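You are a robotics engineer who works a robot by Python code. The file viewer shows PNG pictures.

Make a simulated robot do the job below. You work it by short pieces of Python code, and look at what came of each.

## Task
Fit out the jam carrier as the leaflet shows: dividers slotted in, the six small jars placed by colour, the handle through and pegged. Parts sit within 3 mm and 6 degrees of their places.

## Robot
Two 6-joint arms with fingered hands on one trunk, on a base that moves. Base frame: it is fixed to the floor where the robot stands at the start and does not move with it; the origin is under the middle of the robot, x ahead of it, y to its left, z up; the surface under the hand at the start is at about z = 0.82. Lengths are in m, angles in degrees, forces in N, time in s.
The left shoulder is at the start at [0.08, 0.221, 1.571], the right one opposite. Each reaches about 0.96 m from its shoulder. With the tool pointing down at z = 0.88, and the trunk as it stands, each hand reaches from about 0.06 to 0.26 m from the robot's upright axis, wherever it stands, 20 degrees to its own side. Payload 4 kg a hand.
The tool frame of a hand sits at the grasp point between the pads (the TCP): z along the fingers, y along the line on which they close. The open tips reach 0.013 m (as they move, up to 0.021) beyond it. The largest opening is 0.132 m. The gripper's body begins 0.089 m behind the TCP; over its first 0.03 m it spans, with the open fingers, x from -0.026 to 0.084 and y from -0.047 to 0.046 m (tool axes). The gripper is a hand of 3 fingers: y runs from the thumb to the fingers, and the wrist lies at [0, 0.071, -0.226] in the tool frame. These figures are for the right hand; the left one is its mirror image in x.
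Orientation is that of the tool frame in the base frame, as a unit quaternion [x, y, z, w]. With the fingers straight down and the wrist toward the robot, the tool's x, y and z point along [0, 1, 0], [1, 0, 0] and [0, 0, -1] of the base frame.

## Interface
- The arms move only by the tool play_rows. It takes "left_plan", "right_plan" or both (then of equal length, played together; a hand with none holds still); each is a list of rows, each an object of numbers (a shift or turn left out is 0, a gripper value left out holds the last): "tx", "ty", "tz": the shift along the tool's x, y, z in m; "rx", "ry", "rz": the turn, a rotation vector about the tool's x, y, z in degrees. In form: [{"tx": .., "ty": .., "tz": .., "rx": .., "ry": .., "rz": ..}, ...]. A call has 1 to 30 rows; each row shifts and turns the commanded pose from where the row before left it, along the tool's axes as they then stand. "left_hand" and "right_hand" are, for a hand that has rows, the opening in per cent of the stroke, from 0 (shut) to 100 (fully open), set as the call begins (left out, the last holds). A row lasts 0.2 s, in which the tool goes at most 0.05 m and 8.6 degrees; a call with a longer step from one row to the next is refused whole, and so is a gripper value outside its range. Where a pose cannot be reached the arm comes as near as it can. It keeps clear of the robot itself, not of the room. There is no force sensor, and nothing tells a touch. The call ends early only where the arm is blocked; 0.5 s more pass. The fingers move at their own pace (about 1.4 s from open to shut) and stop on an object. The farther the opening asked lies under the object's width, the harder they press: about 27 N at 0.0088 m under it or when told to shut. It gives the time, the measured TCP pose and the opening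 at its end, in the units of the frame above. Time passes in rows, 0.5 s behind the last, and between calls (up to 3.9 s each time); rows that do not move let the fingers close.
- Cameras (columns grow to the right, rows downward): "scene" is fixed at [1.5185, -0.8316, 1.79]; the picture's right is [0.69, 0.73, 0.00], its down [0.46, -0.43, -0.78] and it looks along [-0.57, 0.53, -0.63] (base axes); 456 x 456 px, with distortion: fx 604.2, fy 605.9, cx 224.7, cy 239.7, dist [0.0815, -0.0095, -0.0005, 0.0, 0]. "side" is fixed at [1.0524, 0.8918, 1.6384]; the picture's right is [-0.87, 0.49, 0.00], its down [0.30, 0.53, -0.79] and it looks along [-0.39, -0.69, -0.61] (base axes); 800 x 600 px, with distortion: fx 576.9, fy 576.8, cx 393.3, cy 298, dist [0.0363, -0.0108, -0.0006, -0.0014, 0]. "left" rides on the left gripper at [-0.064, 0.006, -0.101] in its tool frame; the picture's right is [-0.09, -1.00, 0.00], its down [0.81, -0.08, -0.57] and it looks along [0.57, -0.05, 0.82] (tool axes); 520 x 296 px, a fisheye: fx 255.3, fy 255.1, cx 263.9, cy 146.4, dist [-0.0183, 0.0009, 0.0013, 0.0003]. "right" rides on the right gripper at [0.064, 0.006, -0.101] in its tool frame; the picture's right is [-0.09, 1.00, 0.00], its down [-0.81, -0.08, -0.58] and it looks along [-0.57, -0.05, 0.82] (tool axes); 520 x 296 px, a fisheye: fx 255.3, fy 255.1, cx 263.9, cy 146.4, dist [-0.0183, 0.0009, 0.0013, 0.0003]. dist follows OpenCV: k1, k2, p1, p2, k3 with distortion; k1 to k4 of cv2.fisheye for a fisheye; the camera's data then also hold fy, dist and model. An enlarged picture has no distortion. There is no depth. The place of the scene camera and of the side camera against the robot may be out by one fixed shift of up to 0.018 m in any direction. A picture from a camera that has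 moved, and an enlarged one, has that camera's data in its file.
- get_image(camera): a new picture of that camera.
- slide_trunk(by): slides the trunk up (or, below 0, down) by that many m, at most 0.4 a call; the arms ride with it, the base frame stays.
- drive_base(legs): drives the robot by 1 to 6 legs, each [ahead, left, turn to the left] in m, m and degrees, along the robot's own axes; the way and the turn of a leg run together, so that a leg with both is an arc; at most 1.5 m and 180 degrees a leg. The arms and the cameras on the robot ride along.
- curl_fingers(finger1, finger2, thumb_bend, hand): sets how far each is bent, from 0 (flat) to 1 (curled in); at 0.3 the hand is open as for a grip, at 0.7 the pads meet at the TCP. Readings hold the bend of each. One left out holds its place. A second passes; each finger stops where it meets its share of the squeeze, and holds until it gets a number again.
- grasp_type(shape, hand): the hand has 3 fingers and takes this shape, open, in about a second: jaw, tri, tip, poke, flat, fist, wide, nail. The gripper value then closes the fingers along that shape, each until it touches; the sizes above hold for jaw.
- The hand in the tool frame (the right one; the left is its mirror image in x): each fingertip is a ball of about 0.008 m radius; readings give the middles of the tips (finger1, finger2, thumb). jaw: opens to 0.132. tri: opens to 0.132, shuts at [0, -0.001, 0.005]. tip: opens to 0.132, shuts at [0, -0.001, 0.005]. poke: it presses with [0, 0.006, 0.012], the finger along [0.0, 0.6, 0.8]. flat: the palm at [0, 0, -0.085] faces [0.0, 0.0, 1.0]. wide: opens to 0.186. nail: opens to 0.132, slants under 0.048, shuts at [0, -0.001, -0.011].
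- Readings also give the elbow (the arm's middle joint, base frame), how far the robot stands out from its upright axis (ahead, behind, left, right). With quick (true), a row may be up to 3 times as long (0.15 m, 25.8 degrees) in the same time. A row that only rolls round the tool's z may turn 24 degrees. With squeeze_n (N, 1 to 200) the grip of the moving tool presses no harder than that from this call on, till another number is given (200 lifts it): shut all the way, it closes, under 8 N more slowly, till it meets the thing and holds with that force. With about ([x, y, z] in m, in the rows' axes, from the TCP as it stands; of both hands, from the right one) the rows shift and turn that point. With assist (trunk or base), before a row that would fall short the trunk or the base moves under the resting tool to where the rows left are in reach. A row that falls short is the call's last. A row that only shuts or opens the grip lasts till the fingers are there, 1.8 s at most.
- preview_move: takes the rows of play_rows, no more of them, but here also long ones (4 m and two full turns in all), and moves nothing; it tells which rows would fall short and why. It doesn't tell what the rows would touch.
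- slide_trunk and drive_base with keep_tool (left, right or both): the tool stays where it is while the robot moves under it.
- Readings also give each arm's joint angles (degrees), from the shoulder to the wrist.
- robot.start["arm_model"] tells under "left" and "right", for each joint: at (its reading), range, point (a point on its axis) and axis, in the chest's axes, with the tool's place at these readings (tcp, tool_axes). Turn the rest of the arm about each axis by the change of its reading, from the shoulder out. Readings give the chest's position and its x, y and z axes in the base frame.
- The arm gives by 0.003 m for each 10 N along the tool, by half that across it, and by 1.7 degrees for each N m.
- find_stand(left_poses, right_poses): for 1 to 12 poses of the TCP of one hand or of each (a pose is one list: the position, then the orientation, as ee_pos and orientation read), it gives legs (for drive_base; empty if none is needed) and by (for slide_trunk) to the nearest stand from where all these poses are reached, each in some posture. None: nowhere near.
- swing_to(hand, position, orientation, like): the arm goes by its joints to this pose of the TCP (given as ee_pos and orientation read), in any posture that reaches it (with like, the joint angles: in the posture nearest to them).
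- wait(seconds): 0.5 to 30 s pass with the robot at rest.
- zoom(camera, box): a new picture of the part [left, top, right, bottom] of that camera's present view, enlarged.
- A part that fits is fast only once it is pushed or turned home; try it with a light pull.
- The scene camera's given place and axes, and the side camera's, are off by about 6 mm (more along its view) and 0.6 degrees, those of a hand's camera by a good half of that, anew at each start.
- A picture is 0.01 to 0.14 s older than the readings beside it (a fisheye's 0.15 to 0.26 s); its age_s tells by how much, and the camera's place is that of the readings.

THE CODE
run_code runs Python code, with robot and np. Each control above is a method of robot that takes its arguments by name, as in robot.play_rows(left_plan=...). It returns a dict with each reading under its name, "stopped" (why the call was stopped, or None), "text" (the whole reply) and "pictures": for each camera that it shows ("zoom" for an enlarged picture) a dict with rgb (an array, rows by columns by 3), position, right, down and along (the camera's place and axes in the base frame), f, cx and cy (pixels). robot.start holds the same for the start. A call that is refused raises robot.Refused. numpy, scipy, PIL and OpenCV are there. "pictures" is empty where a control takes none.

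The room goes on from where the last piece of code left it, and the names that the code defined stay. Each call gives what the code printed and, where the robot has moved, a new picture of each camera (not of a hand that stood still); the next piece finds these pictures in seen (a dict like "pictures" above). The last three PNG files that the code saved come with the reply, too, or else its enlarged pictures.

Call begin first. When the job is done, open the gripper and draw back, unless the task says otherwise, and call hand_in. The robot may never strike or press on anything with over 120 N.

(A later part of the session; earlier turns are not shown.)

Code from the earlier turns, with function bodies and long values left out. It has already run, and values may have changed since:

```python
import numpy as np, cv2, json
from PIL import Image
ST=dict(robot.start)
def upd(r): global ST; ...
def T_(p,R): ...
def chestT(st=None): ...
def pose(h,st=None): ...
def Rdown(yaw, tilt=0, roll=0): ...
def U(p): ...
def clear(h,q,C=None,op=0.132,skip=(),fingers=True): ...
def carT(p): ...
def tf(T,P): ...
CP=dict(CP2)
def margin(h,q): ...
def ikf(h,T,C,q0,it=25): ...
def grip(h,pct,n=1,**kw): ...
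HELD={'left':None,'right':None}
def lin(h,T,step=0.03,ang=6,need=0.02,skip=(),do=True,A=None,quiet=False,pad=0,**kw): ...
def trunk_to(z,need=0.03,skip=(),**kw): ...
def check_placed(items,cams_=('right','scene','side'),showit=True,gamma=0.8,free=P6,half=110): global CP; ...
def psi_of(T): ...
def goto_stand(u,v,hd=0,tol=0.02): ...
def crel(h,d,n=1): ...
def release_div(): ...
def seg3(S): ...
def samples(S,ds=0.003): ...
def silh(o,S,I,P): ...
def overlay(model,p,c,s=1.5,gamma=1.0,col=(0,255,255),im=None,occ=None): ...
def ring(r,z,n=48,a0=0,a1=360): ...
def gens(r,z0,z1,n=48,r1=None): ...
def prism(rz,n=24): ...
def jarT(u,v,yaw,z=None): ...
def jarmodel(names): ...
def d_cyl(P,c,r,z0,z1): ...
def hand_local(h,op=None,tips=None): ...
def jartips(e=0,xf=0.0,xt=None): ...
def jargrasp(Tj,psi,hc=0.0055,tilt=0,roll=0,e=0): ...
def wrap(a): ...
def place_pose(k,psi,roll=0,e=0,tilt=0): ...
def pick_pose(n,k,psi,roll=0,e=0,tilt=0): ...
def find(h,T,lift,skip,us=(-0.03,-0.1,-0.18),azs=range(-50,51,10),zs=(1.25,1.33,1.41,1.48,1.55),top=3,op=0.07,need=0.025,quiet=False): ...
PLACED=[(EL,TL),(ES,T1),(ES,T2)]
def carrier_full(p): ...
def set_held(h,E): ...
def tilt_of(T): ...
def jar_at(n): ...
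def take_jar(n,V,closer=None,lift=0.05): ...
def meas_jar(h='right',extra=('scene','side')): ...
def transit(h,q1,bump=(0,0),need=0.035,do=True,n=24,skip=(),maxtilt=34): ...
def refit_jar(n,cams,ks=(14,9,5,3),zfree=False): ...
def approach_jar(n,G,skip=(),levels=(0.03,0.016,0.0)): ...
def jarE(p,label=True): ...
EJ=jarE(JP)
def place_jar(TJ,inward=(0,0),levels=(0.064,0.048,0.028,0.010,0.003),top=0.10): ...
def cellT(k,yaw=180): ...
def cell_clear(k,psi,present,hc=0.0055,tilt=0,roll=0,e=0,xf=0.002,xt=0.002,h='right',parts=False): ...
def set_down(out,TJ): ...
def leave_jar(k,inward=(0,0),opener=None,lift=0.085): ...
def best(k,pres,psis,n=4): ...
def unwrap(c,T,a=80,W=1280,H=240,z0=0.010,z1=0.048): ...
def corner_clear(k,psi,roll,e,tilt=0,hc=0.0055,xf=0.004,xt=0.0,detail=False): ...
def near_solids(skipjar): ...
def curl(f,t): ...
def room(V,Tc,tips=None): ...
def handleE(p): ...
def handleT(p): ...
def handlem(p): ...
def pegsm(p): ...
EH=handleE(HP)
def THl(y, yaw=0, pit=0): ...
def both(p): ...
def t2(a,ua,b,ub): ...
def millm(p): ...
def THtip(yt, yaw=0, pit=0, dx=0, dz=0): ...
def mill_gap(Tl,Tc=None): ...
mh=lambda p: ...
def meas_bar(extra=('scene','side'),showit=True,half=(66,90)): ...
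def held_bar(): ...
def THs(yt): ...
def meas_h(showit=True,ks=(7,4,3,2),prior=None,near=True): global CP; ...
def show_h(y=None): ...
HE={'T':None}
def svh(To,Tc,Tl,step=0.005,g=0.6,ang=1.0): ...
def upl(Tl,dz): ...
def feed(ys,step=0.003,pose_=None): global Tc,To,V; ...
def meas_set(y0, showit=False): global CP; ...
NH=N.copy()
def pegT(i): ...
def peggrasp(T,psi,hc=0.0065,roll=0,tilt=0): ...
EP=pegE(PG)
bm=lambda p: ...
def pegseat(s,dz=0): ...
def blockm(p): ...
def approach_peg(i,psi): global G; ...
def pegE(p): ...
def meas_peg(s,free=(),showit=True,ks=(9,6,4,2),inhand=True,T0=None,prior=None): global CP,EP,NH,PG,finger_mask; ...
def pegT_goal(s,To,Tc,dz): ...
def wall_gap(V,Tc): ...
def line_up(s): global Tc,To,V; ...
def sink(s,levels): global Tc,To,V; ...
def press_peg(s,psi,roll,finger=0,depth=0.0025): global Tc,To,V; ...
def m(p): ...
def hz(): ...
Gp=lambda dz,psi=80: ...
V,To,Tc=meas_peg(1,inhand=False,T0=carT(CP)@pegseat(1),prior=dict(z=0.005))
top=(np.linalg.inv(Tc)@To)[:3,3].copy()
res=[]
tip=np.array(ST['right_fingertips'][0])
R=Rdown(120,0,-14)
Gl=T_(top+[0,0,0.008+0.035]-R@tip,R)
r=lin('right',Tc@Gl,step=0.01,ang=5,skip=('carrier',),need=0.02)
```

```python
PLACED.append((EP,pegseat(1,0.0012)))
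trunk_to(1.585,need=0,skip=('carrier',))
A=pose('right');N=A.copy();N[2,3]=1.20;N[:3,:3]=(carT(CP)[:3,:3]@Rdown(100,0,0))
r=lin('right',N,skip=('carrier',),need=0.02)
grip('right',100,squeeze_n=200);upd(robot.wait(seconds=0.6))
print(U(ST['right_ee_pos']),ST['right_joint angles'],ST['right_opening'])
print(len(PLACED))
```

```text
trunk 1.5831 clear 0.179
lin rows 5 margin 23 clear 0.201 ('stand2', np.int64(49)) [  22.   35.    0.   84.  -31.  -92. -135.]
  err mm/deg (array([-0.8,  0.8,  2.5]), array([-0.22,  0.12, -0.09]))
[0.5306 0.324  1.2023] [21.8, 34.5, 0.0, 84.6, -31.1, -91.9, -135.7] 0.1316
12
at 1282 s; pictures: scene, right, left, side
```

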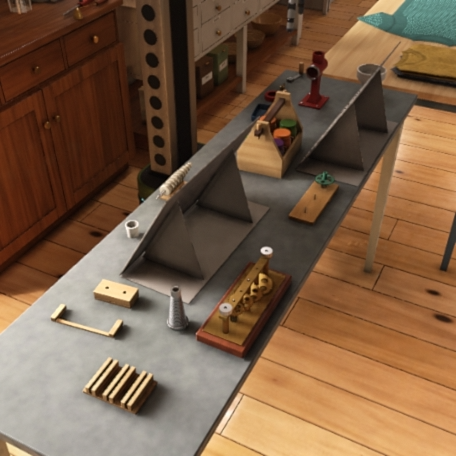

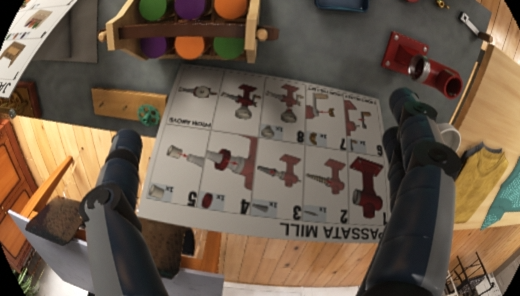

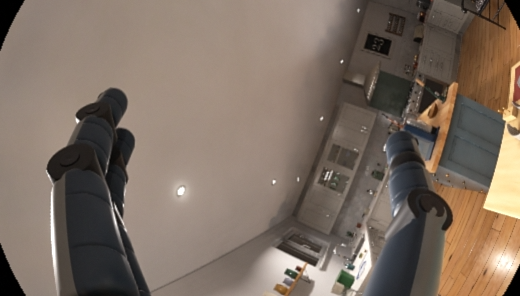

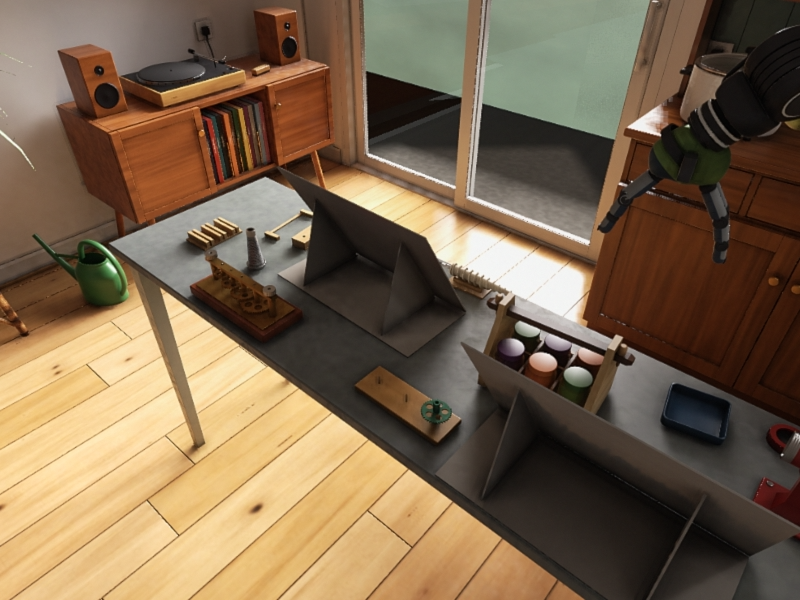

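View /workdir/runs/start0/leaf.png

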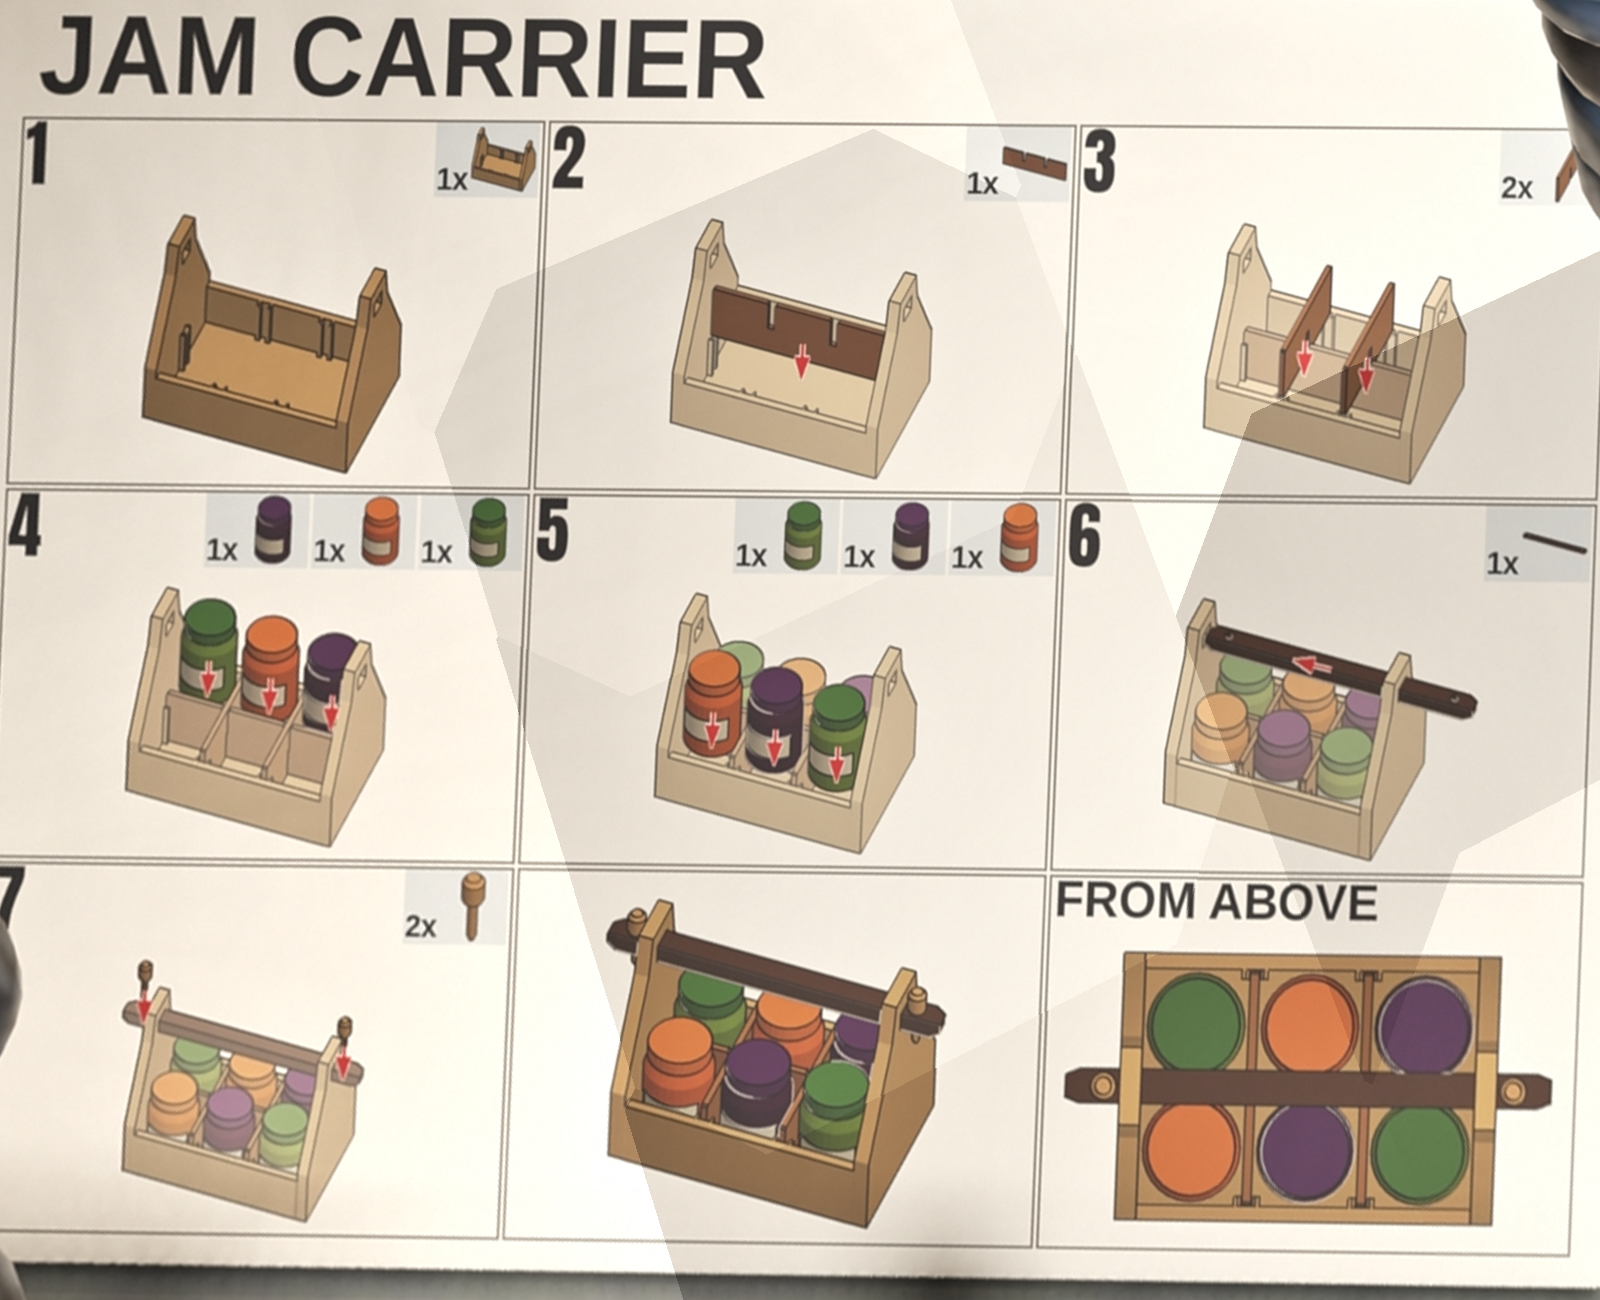

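```python
Tc=carT(CP);Tv=Tc@T_([-0.085,0.0,0.25],Rdown(90,0,0))
r=lin('right',Tv,need=0.035)
if r:
    ks=['BL','BM','BR','FL','FM','FR']
    print([ (np.round(t[:3,3]*1e3,1).tolist()) for E,t in PLACED])
    keep=PLACED[:];del PLACED[3:]
    try:
        items=[(EJ,cellT(k)) for k in ks]+[(EH,NH.copy()),(EP,pegseat(1,0.0012)),(EP,pegseat(-1,0.0012))]
        p=check_placed(items,free=('x','y','z'),half=125)
    finally:
        PLACED[:]=keep
```

```text
lin rows 7 margin 25 clear 0.070 ('carrier', np.int64(28)) [  36.   29.    0.   71.  -30.  -74. -130.]
  err mm/deg (array([ 1.6, -1.5, -0.2]), array([0.14, 0.21, 0.17]))
[[0.0, 0.0, 62.6], [0.0, 31.5, 62.6], [0.0, -31.5, 62.6], [33.5, 0.0, 10.2], [31.4, 63.2, 10.4], [33.1, -62.9, 10.2], [-31.7, 0.1, 10.5], [-33.1, 62.1, 10.5], [-32.4, -62.1, 10.5], [0.0, 0.1, 141.3], [-0.8, -113.0, 165.3], [0.1, 112.3, 165.3]]
carrier 0.532 0.2075 5.0
 item 0 {'x': -0.3, 'y': -0.2, 'z': -0.1}
 item 1 {'x': 2.1, 'y': -0.5, 'z': 0.3}
 item 2 {'x': 0.9, 'y': -0.7, 'z': 0.2}
 item 3 {'x': -1.7, 'y': -0.7, 'z': 0.3}
 item 4 {'x': -0.2, 'y': -0.6, 'z': 0.6}
 item 5 {'x': -1.3, 'y': 0.5, 'z': 0.4}
 item 6 {'x': 0.2, 'y': 0.7, 'z': 0.1}
 item 7 {'x': 0.6, 'y': -0.4, 'z': -0.1}
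 item 8 {'x': 0.8, 'y': 0.6, 'z': 0.1}
at 1284 s; pictures: scene, right, side, a.png
```

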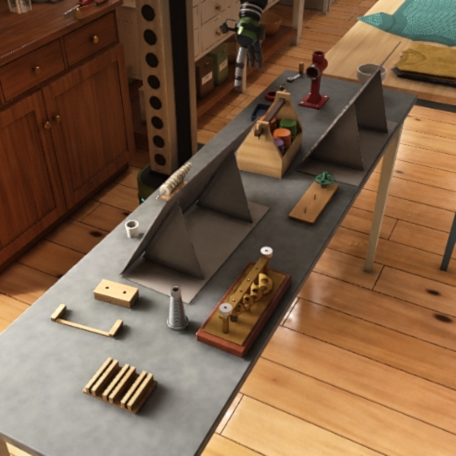

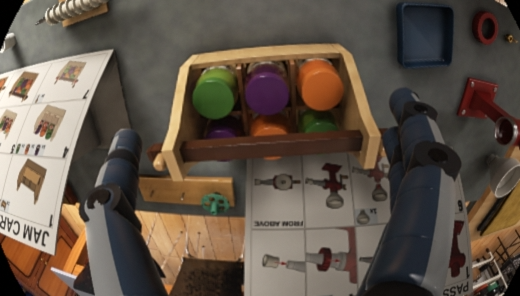

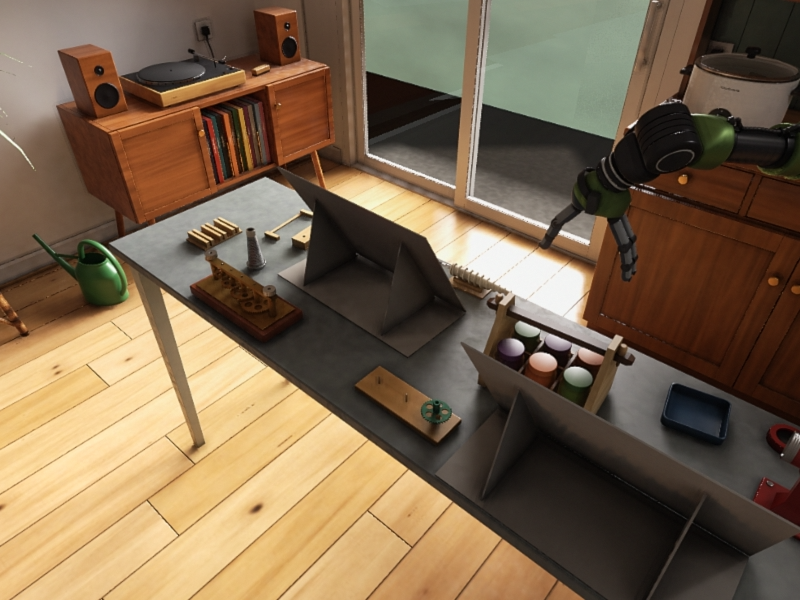

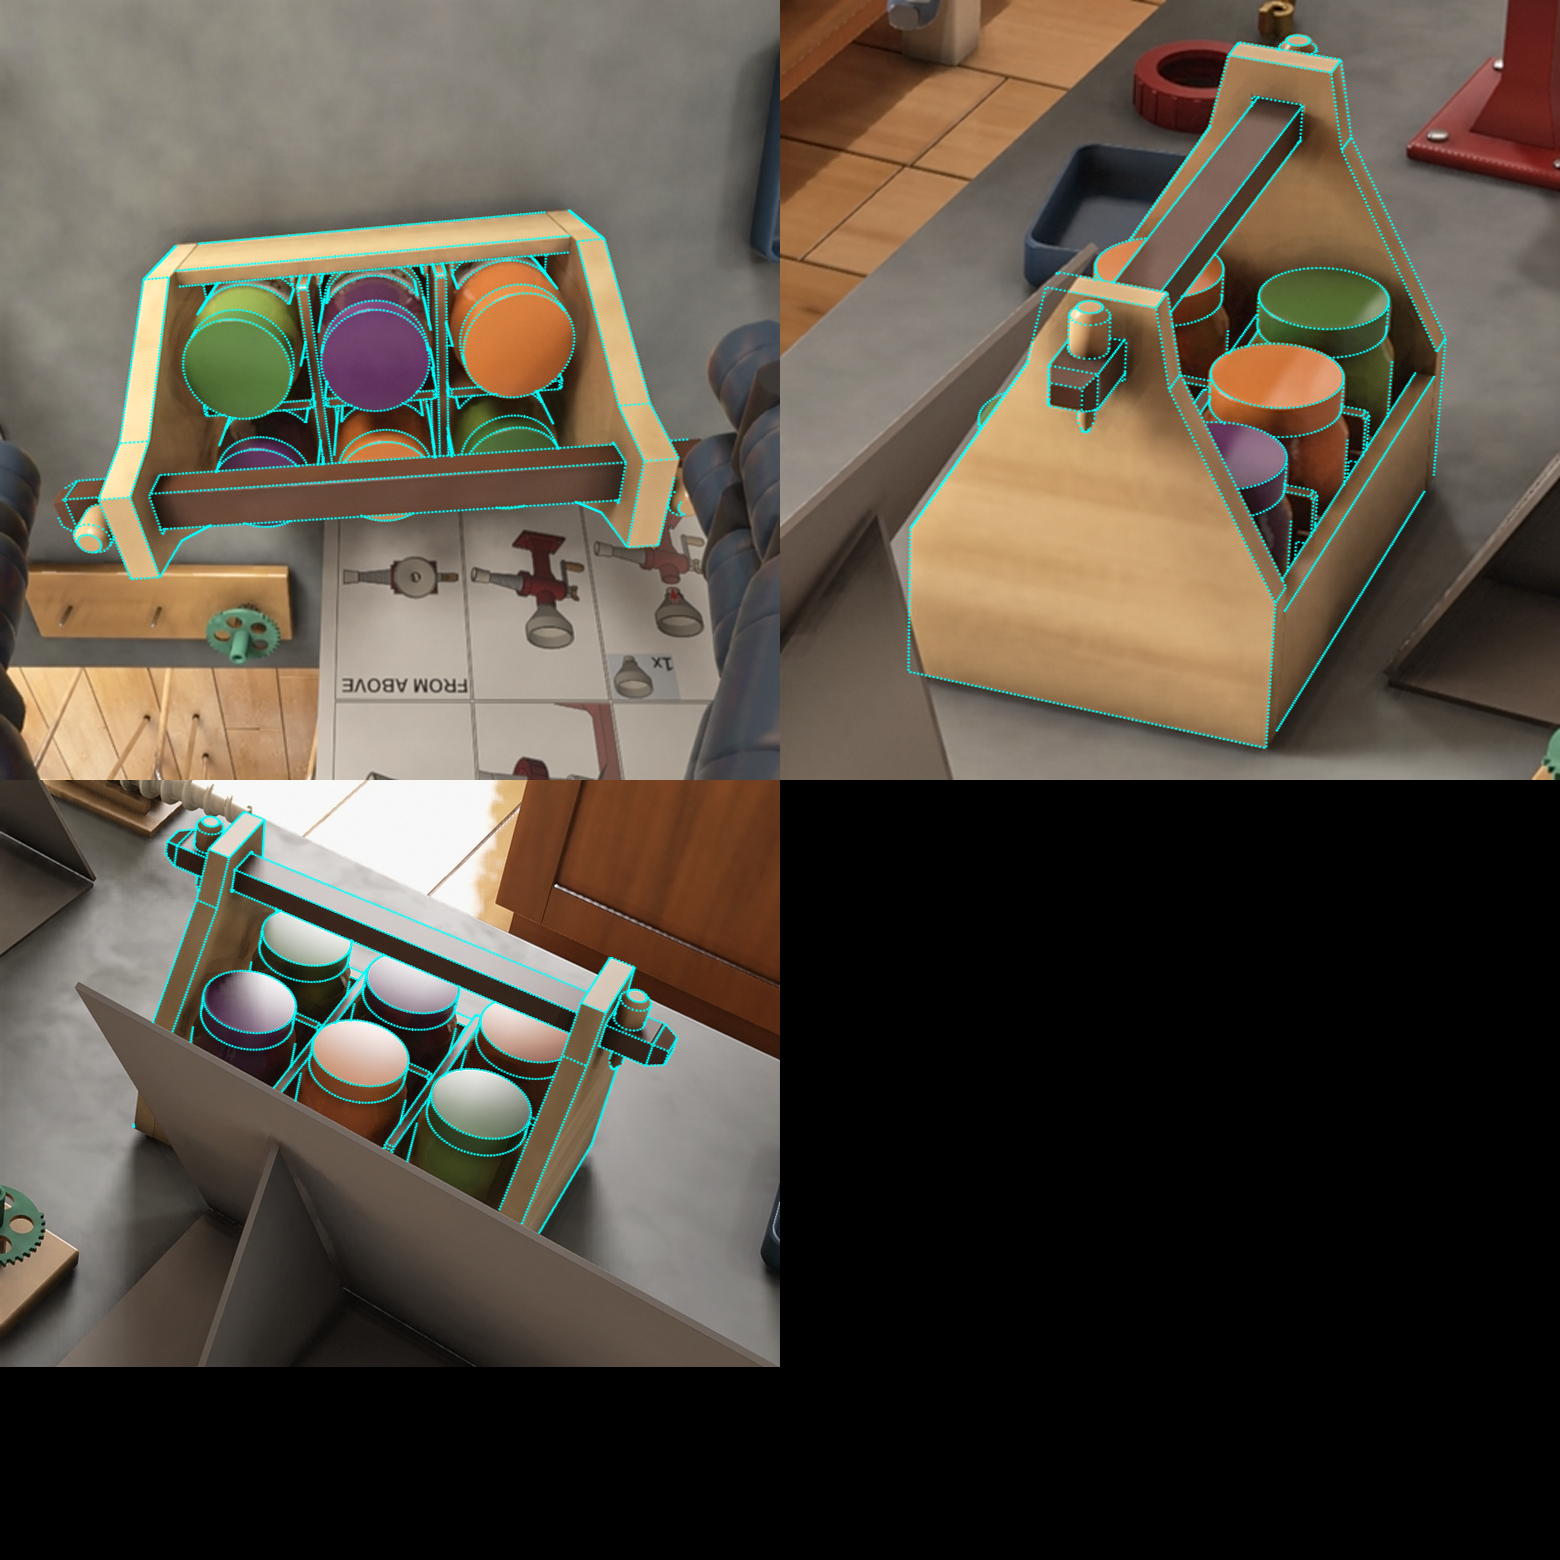

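```python
Tc=carT(CP);Tv=Tc@T_([0.02,0.10,0.26],Rdown(25,0,0))
r=lin('right',Tv,need=0.035)
if r:
    keep=PLACED[:];del PLACED[3:]
    try:
        items=[(EJ,cellT(k)) for k in ks]+[(EH,NH.copy()),(EP,pegseat(1,0.0012)),(EP,pegseat(-1,0.0012))]
        p=check_placed(items,free=('x','y','z'),half=110)
    finally:
        PLACED[:]=keep
print([np.round(cellT(k)[:3,3]*1e3,1).tolist() for k in ks],np.round(NH[:3,3]*1e3,1))
```

```text
lin rows 11 margin 10 clear 0.071 ('carrier', np.int64(28)) [  23.   57.    0.   24.  -32. -104.  -54.]
  err mm/deg (array([ 2.3, -0.8, -0.5]), array([ 0.01, -0.16, -0.36]))
carrier 0.532 0.2068 5.01
 item 0 {'x': 0.1, 'y': -0.3, 'z': 0.2}
 item 1 {'x': 2.0, 'y': -0.5, 'z': 0.2}
 item 2 {'x': 1.1, 'y': -0.7, 'z': 0.3}
 item 3 {'x': -1.8, 'y': -1.0, 'z': 0.3}
 item 4 {'x': 0.1, 'y': -0.7, 'z': 0.6}
 item 5 {'x': -1.1, 'y': 0.8, 'z': 0.4}
 item 6 {'x': 0.3, 'y': 0.5, 'z': 0.2}
 item 7 {'x': 0.8, 'y': -0.4, 'z': 0.1}
 item 8 {'x': 0.8, 'y': 0.6, 'z': 0.1}
[[31.5, 63.0, 10.2], [31.5, 0.0, 10.2], [31.5, -63.0, 10.2], [-31.5, 63.0, 10.2], [-31.5, 0.0, 10.2], [-31.5, -63.0, 10.2]] [ -0.5  -0.9 141.3]
at 1288 s; pictures: scene, right, side, a.png
```

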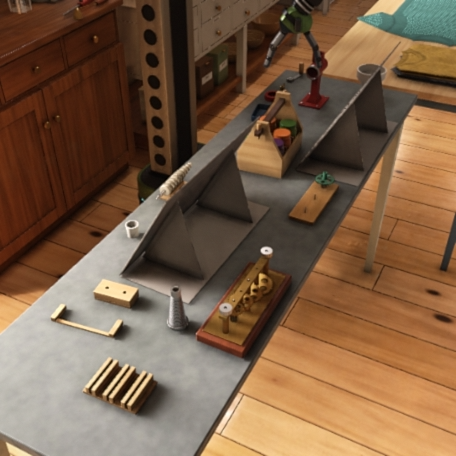

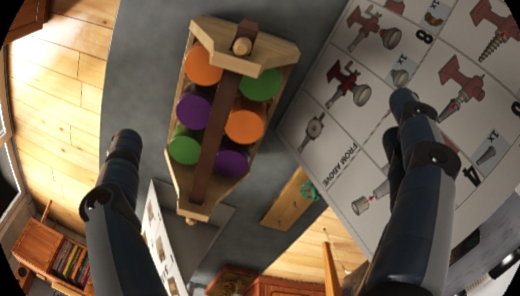

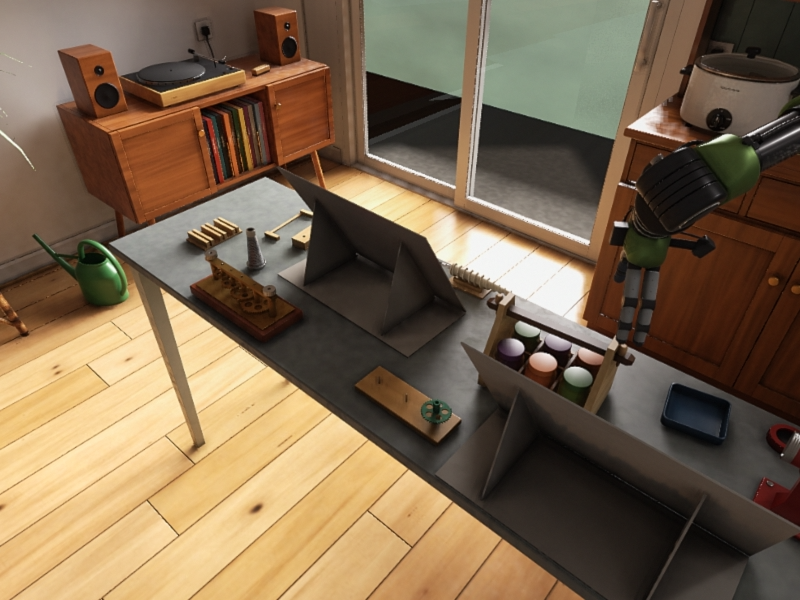

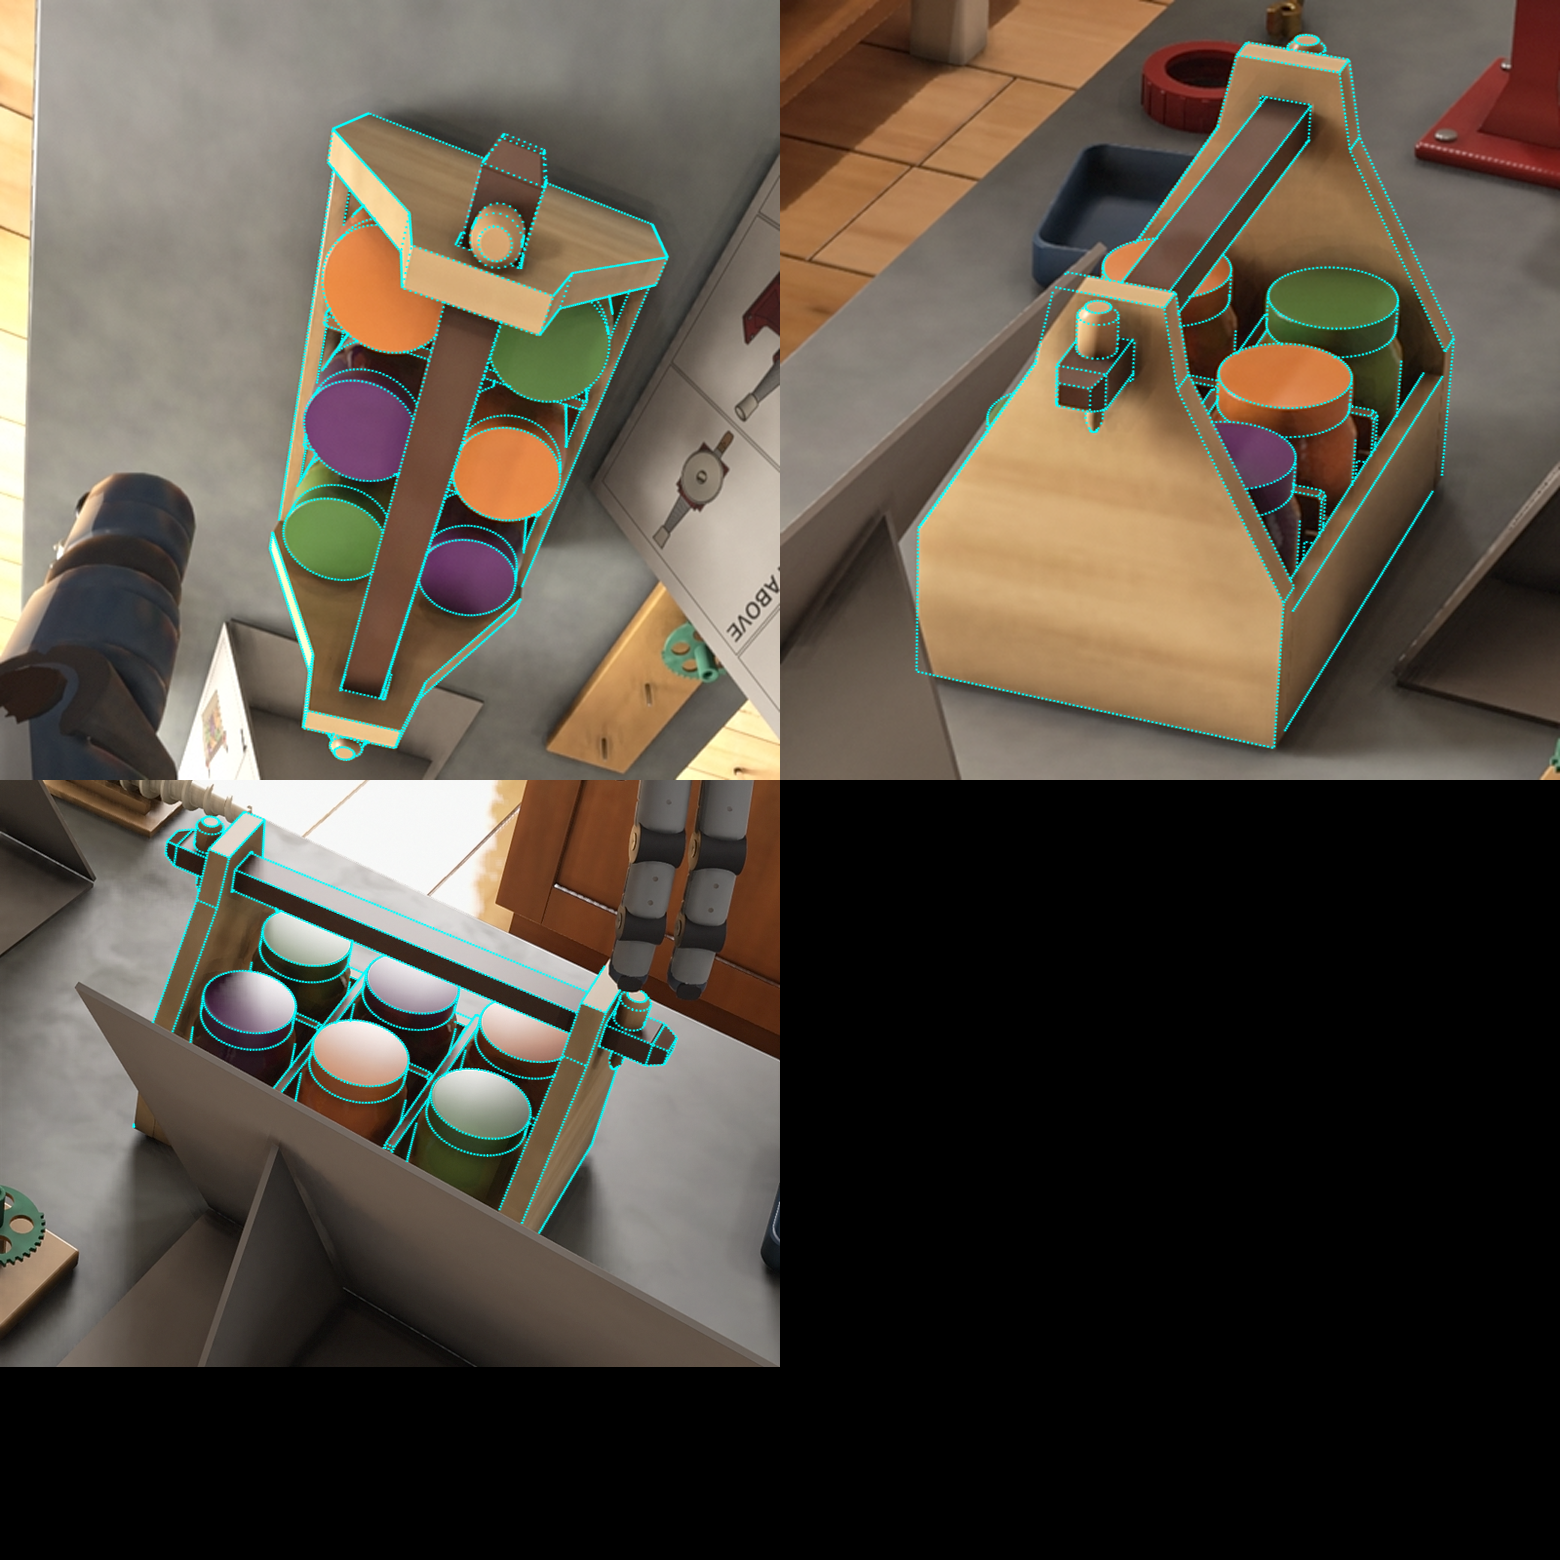

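```python
Tc=carT(CP)
r=lin('right',Tc@T_([-0.06,0.10,0.36],Rdown(80,0,0)),need=0.035)
if r: r=lin('right',Tc@T_([-0.17,0.12,0.38],Rdown(100,0,0)),need=0.035)
ok=goto_stand(-0.22,0.80,tol=0.05)
upd(robot.wait(seconds=2))
print(U(ST['right_ee_pos']),U(ST['left_ee_pos']),ST['right_opening'],ST['left_opening'])
import cv2
s0=robot.start['pictures'];a=robot.get_image(camera='scene')['pictures']['scene']['rgb'];b=robot.get_image(camera='side')['pictures']['side']['rgb']
up_=lambda im:cv2.resize(im,(800,800),interpolation=cv2.INTER_CUBIC)
Image.fromarray(np.vstack([np.hstack([up_(s0['scene']['rgb']),up_(a)]),np.hstack([s0['side']['rgb'],b])])).save('a.png')
```

```text
lin rows 10 margin 6 clear 0.089 ('carrier', np.int64(28)) [  26.   29.    0.   91.  -38. -100. -125.]
  err mm/deg (array([-3.9,  0.3,  1.2]), array([-0.02, -0.11,  0.42]))
lin rows 4 margin 15 clear 0.186 ('carrier', np.int64(49)) [  33.   14.    0.  118.  -26.  -99. -150.]
  err mm/deg (array([-1.6,  4.8, -0.6]), array([ 0.  ,  0.11, -0.18]))
drive clear (np.float64(0.2198911173362201), 'carrier', np.int64(49), 'right', np.float64(0.0))
base [-0.2267  0.7977  0.    ]
[0.2202 0.2899 1.2031] [0.1831 1.4834 1.4981] 0.1316 0.1319
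at 1296 s; pictures: scene, right, left, side, a.png
```

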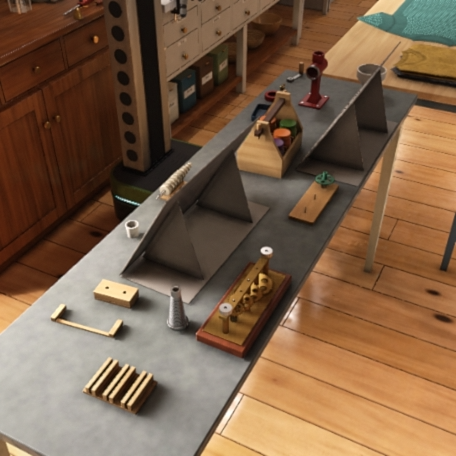

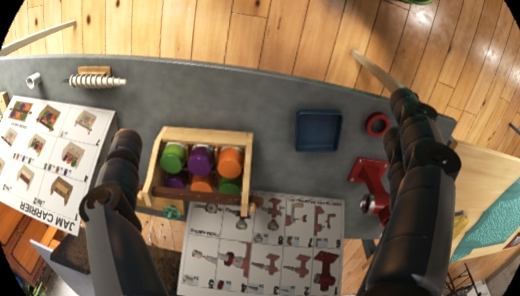

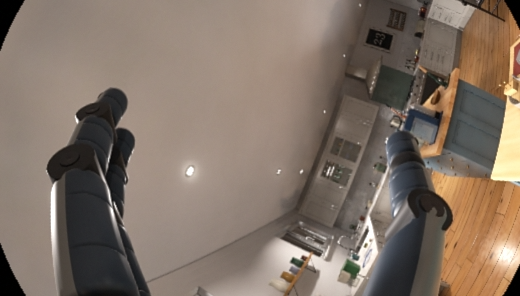

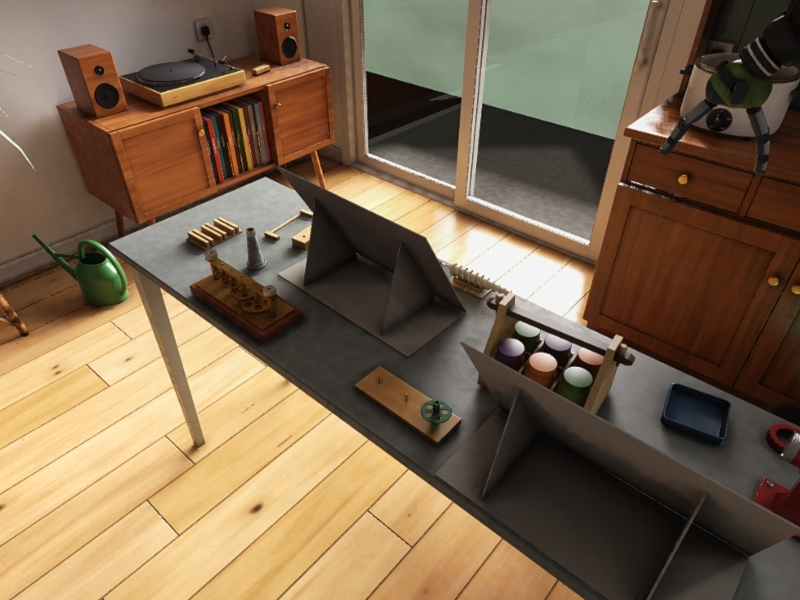

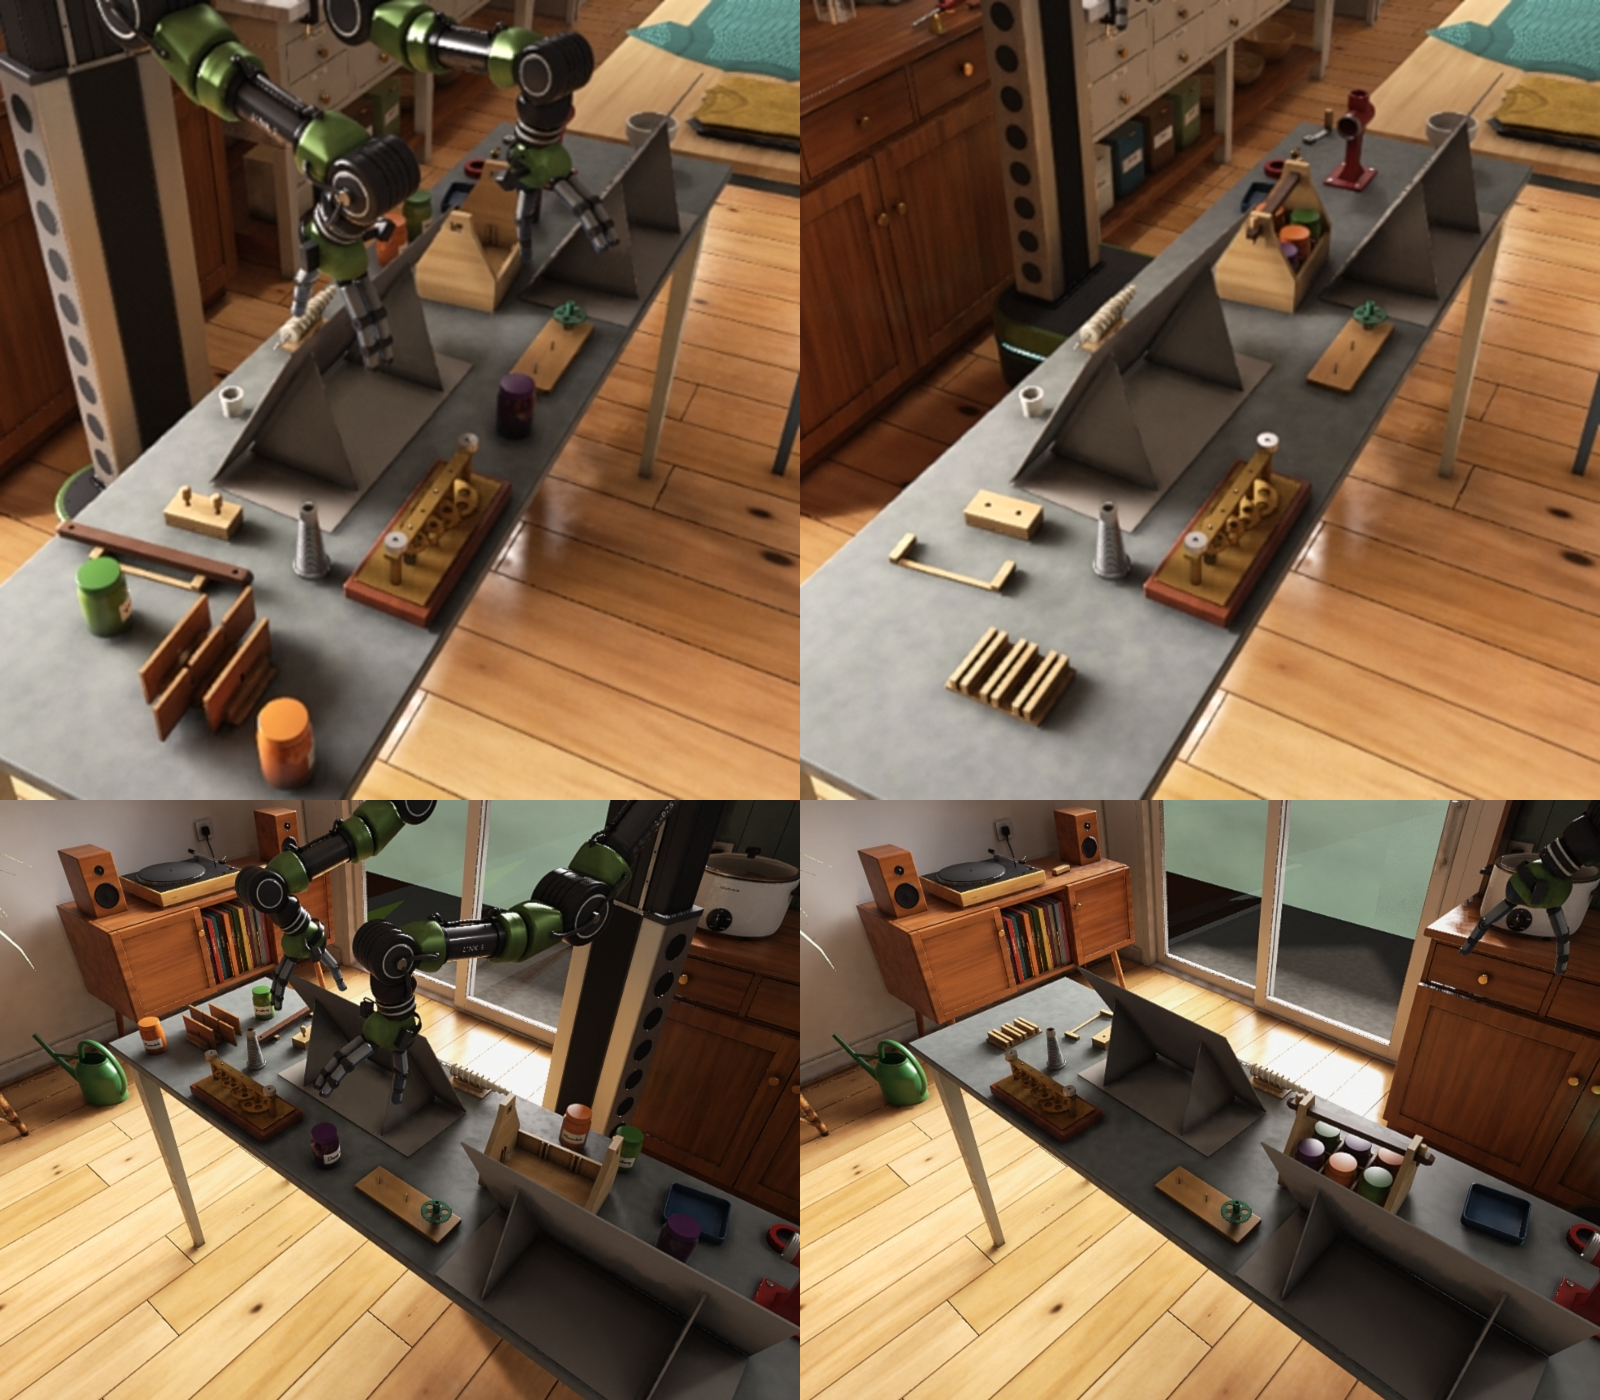

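Request:
hand_in()

```text
Handed in.
```

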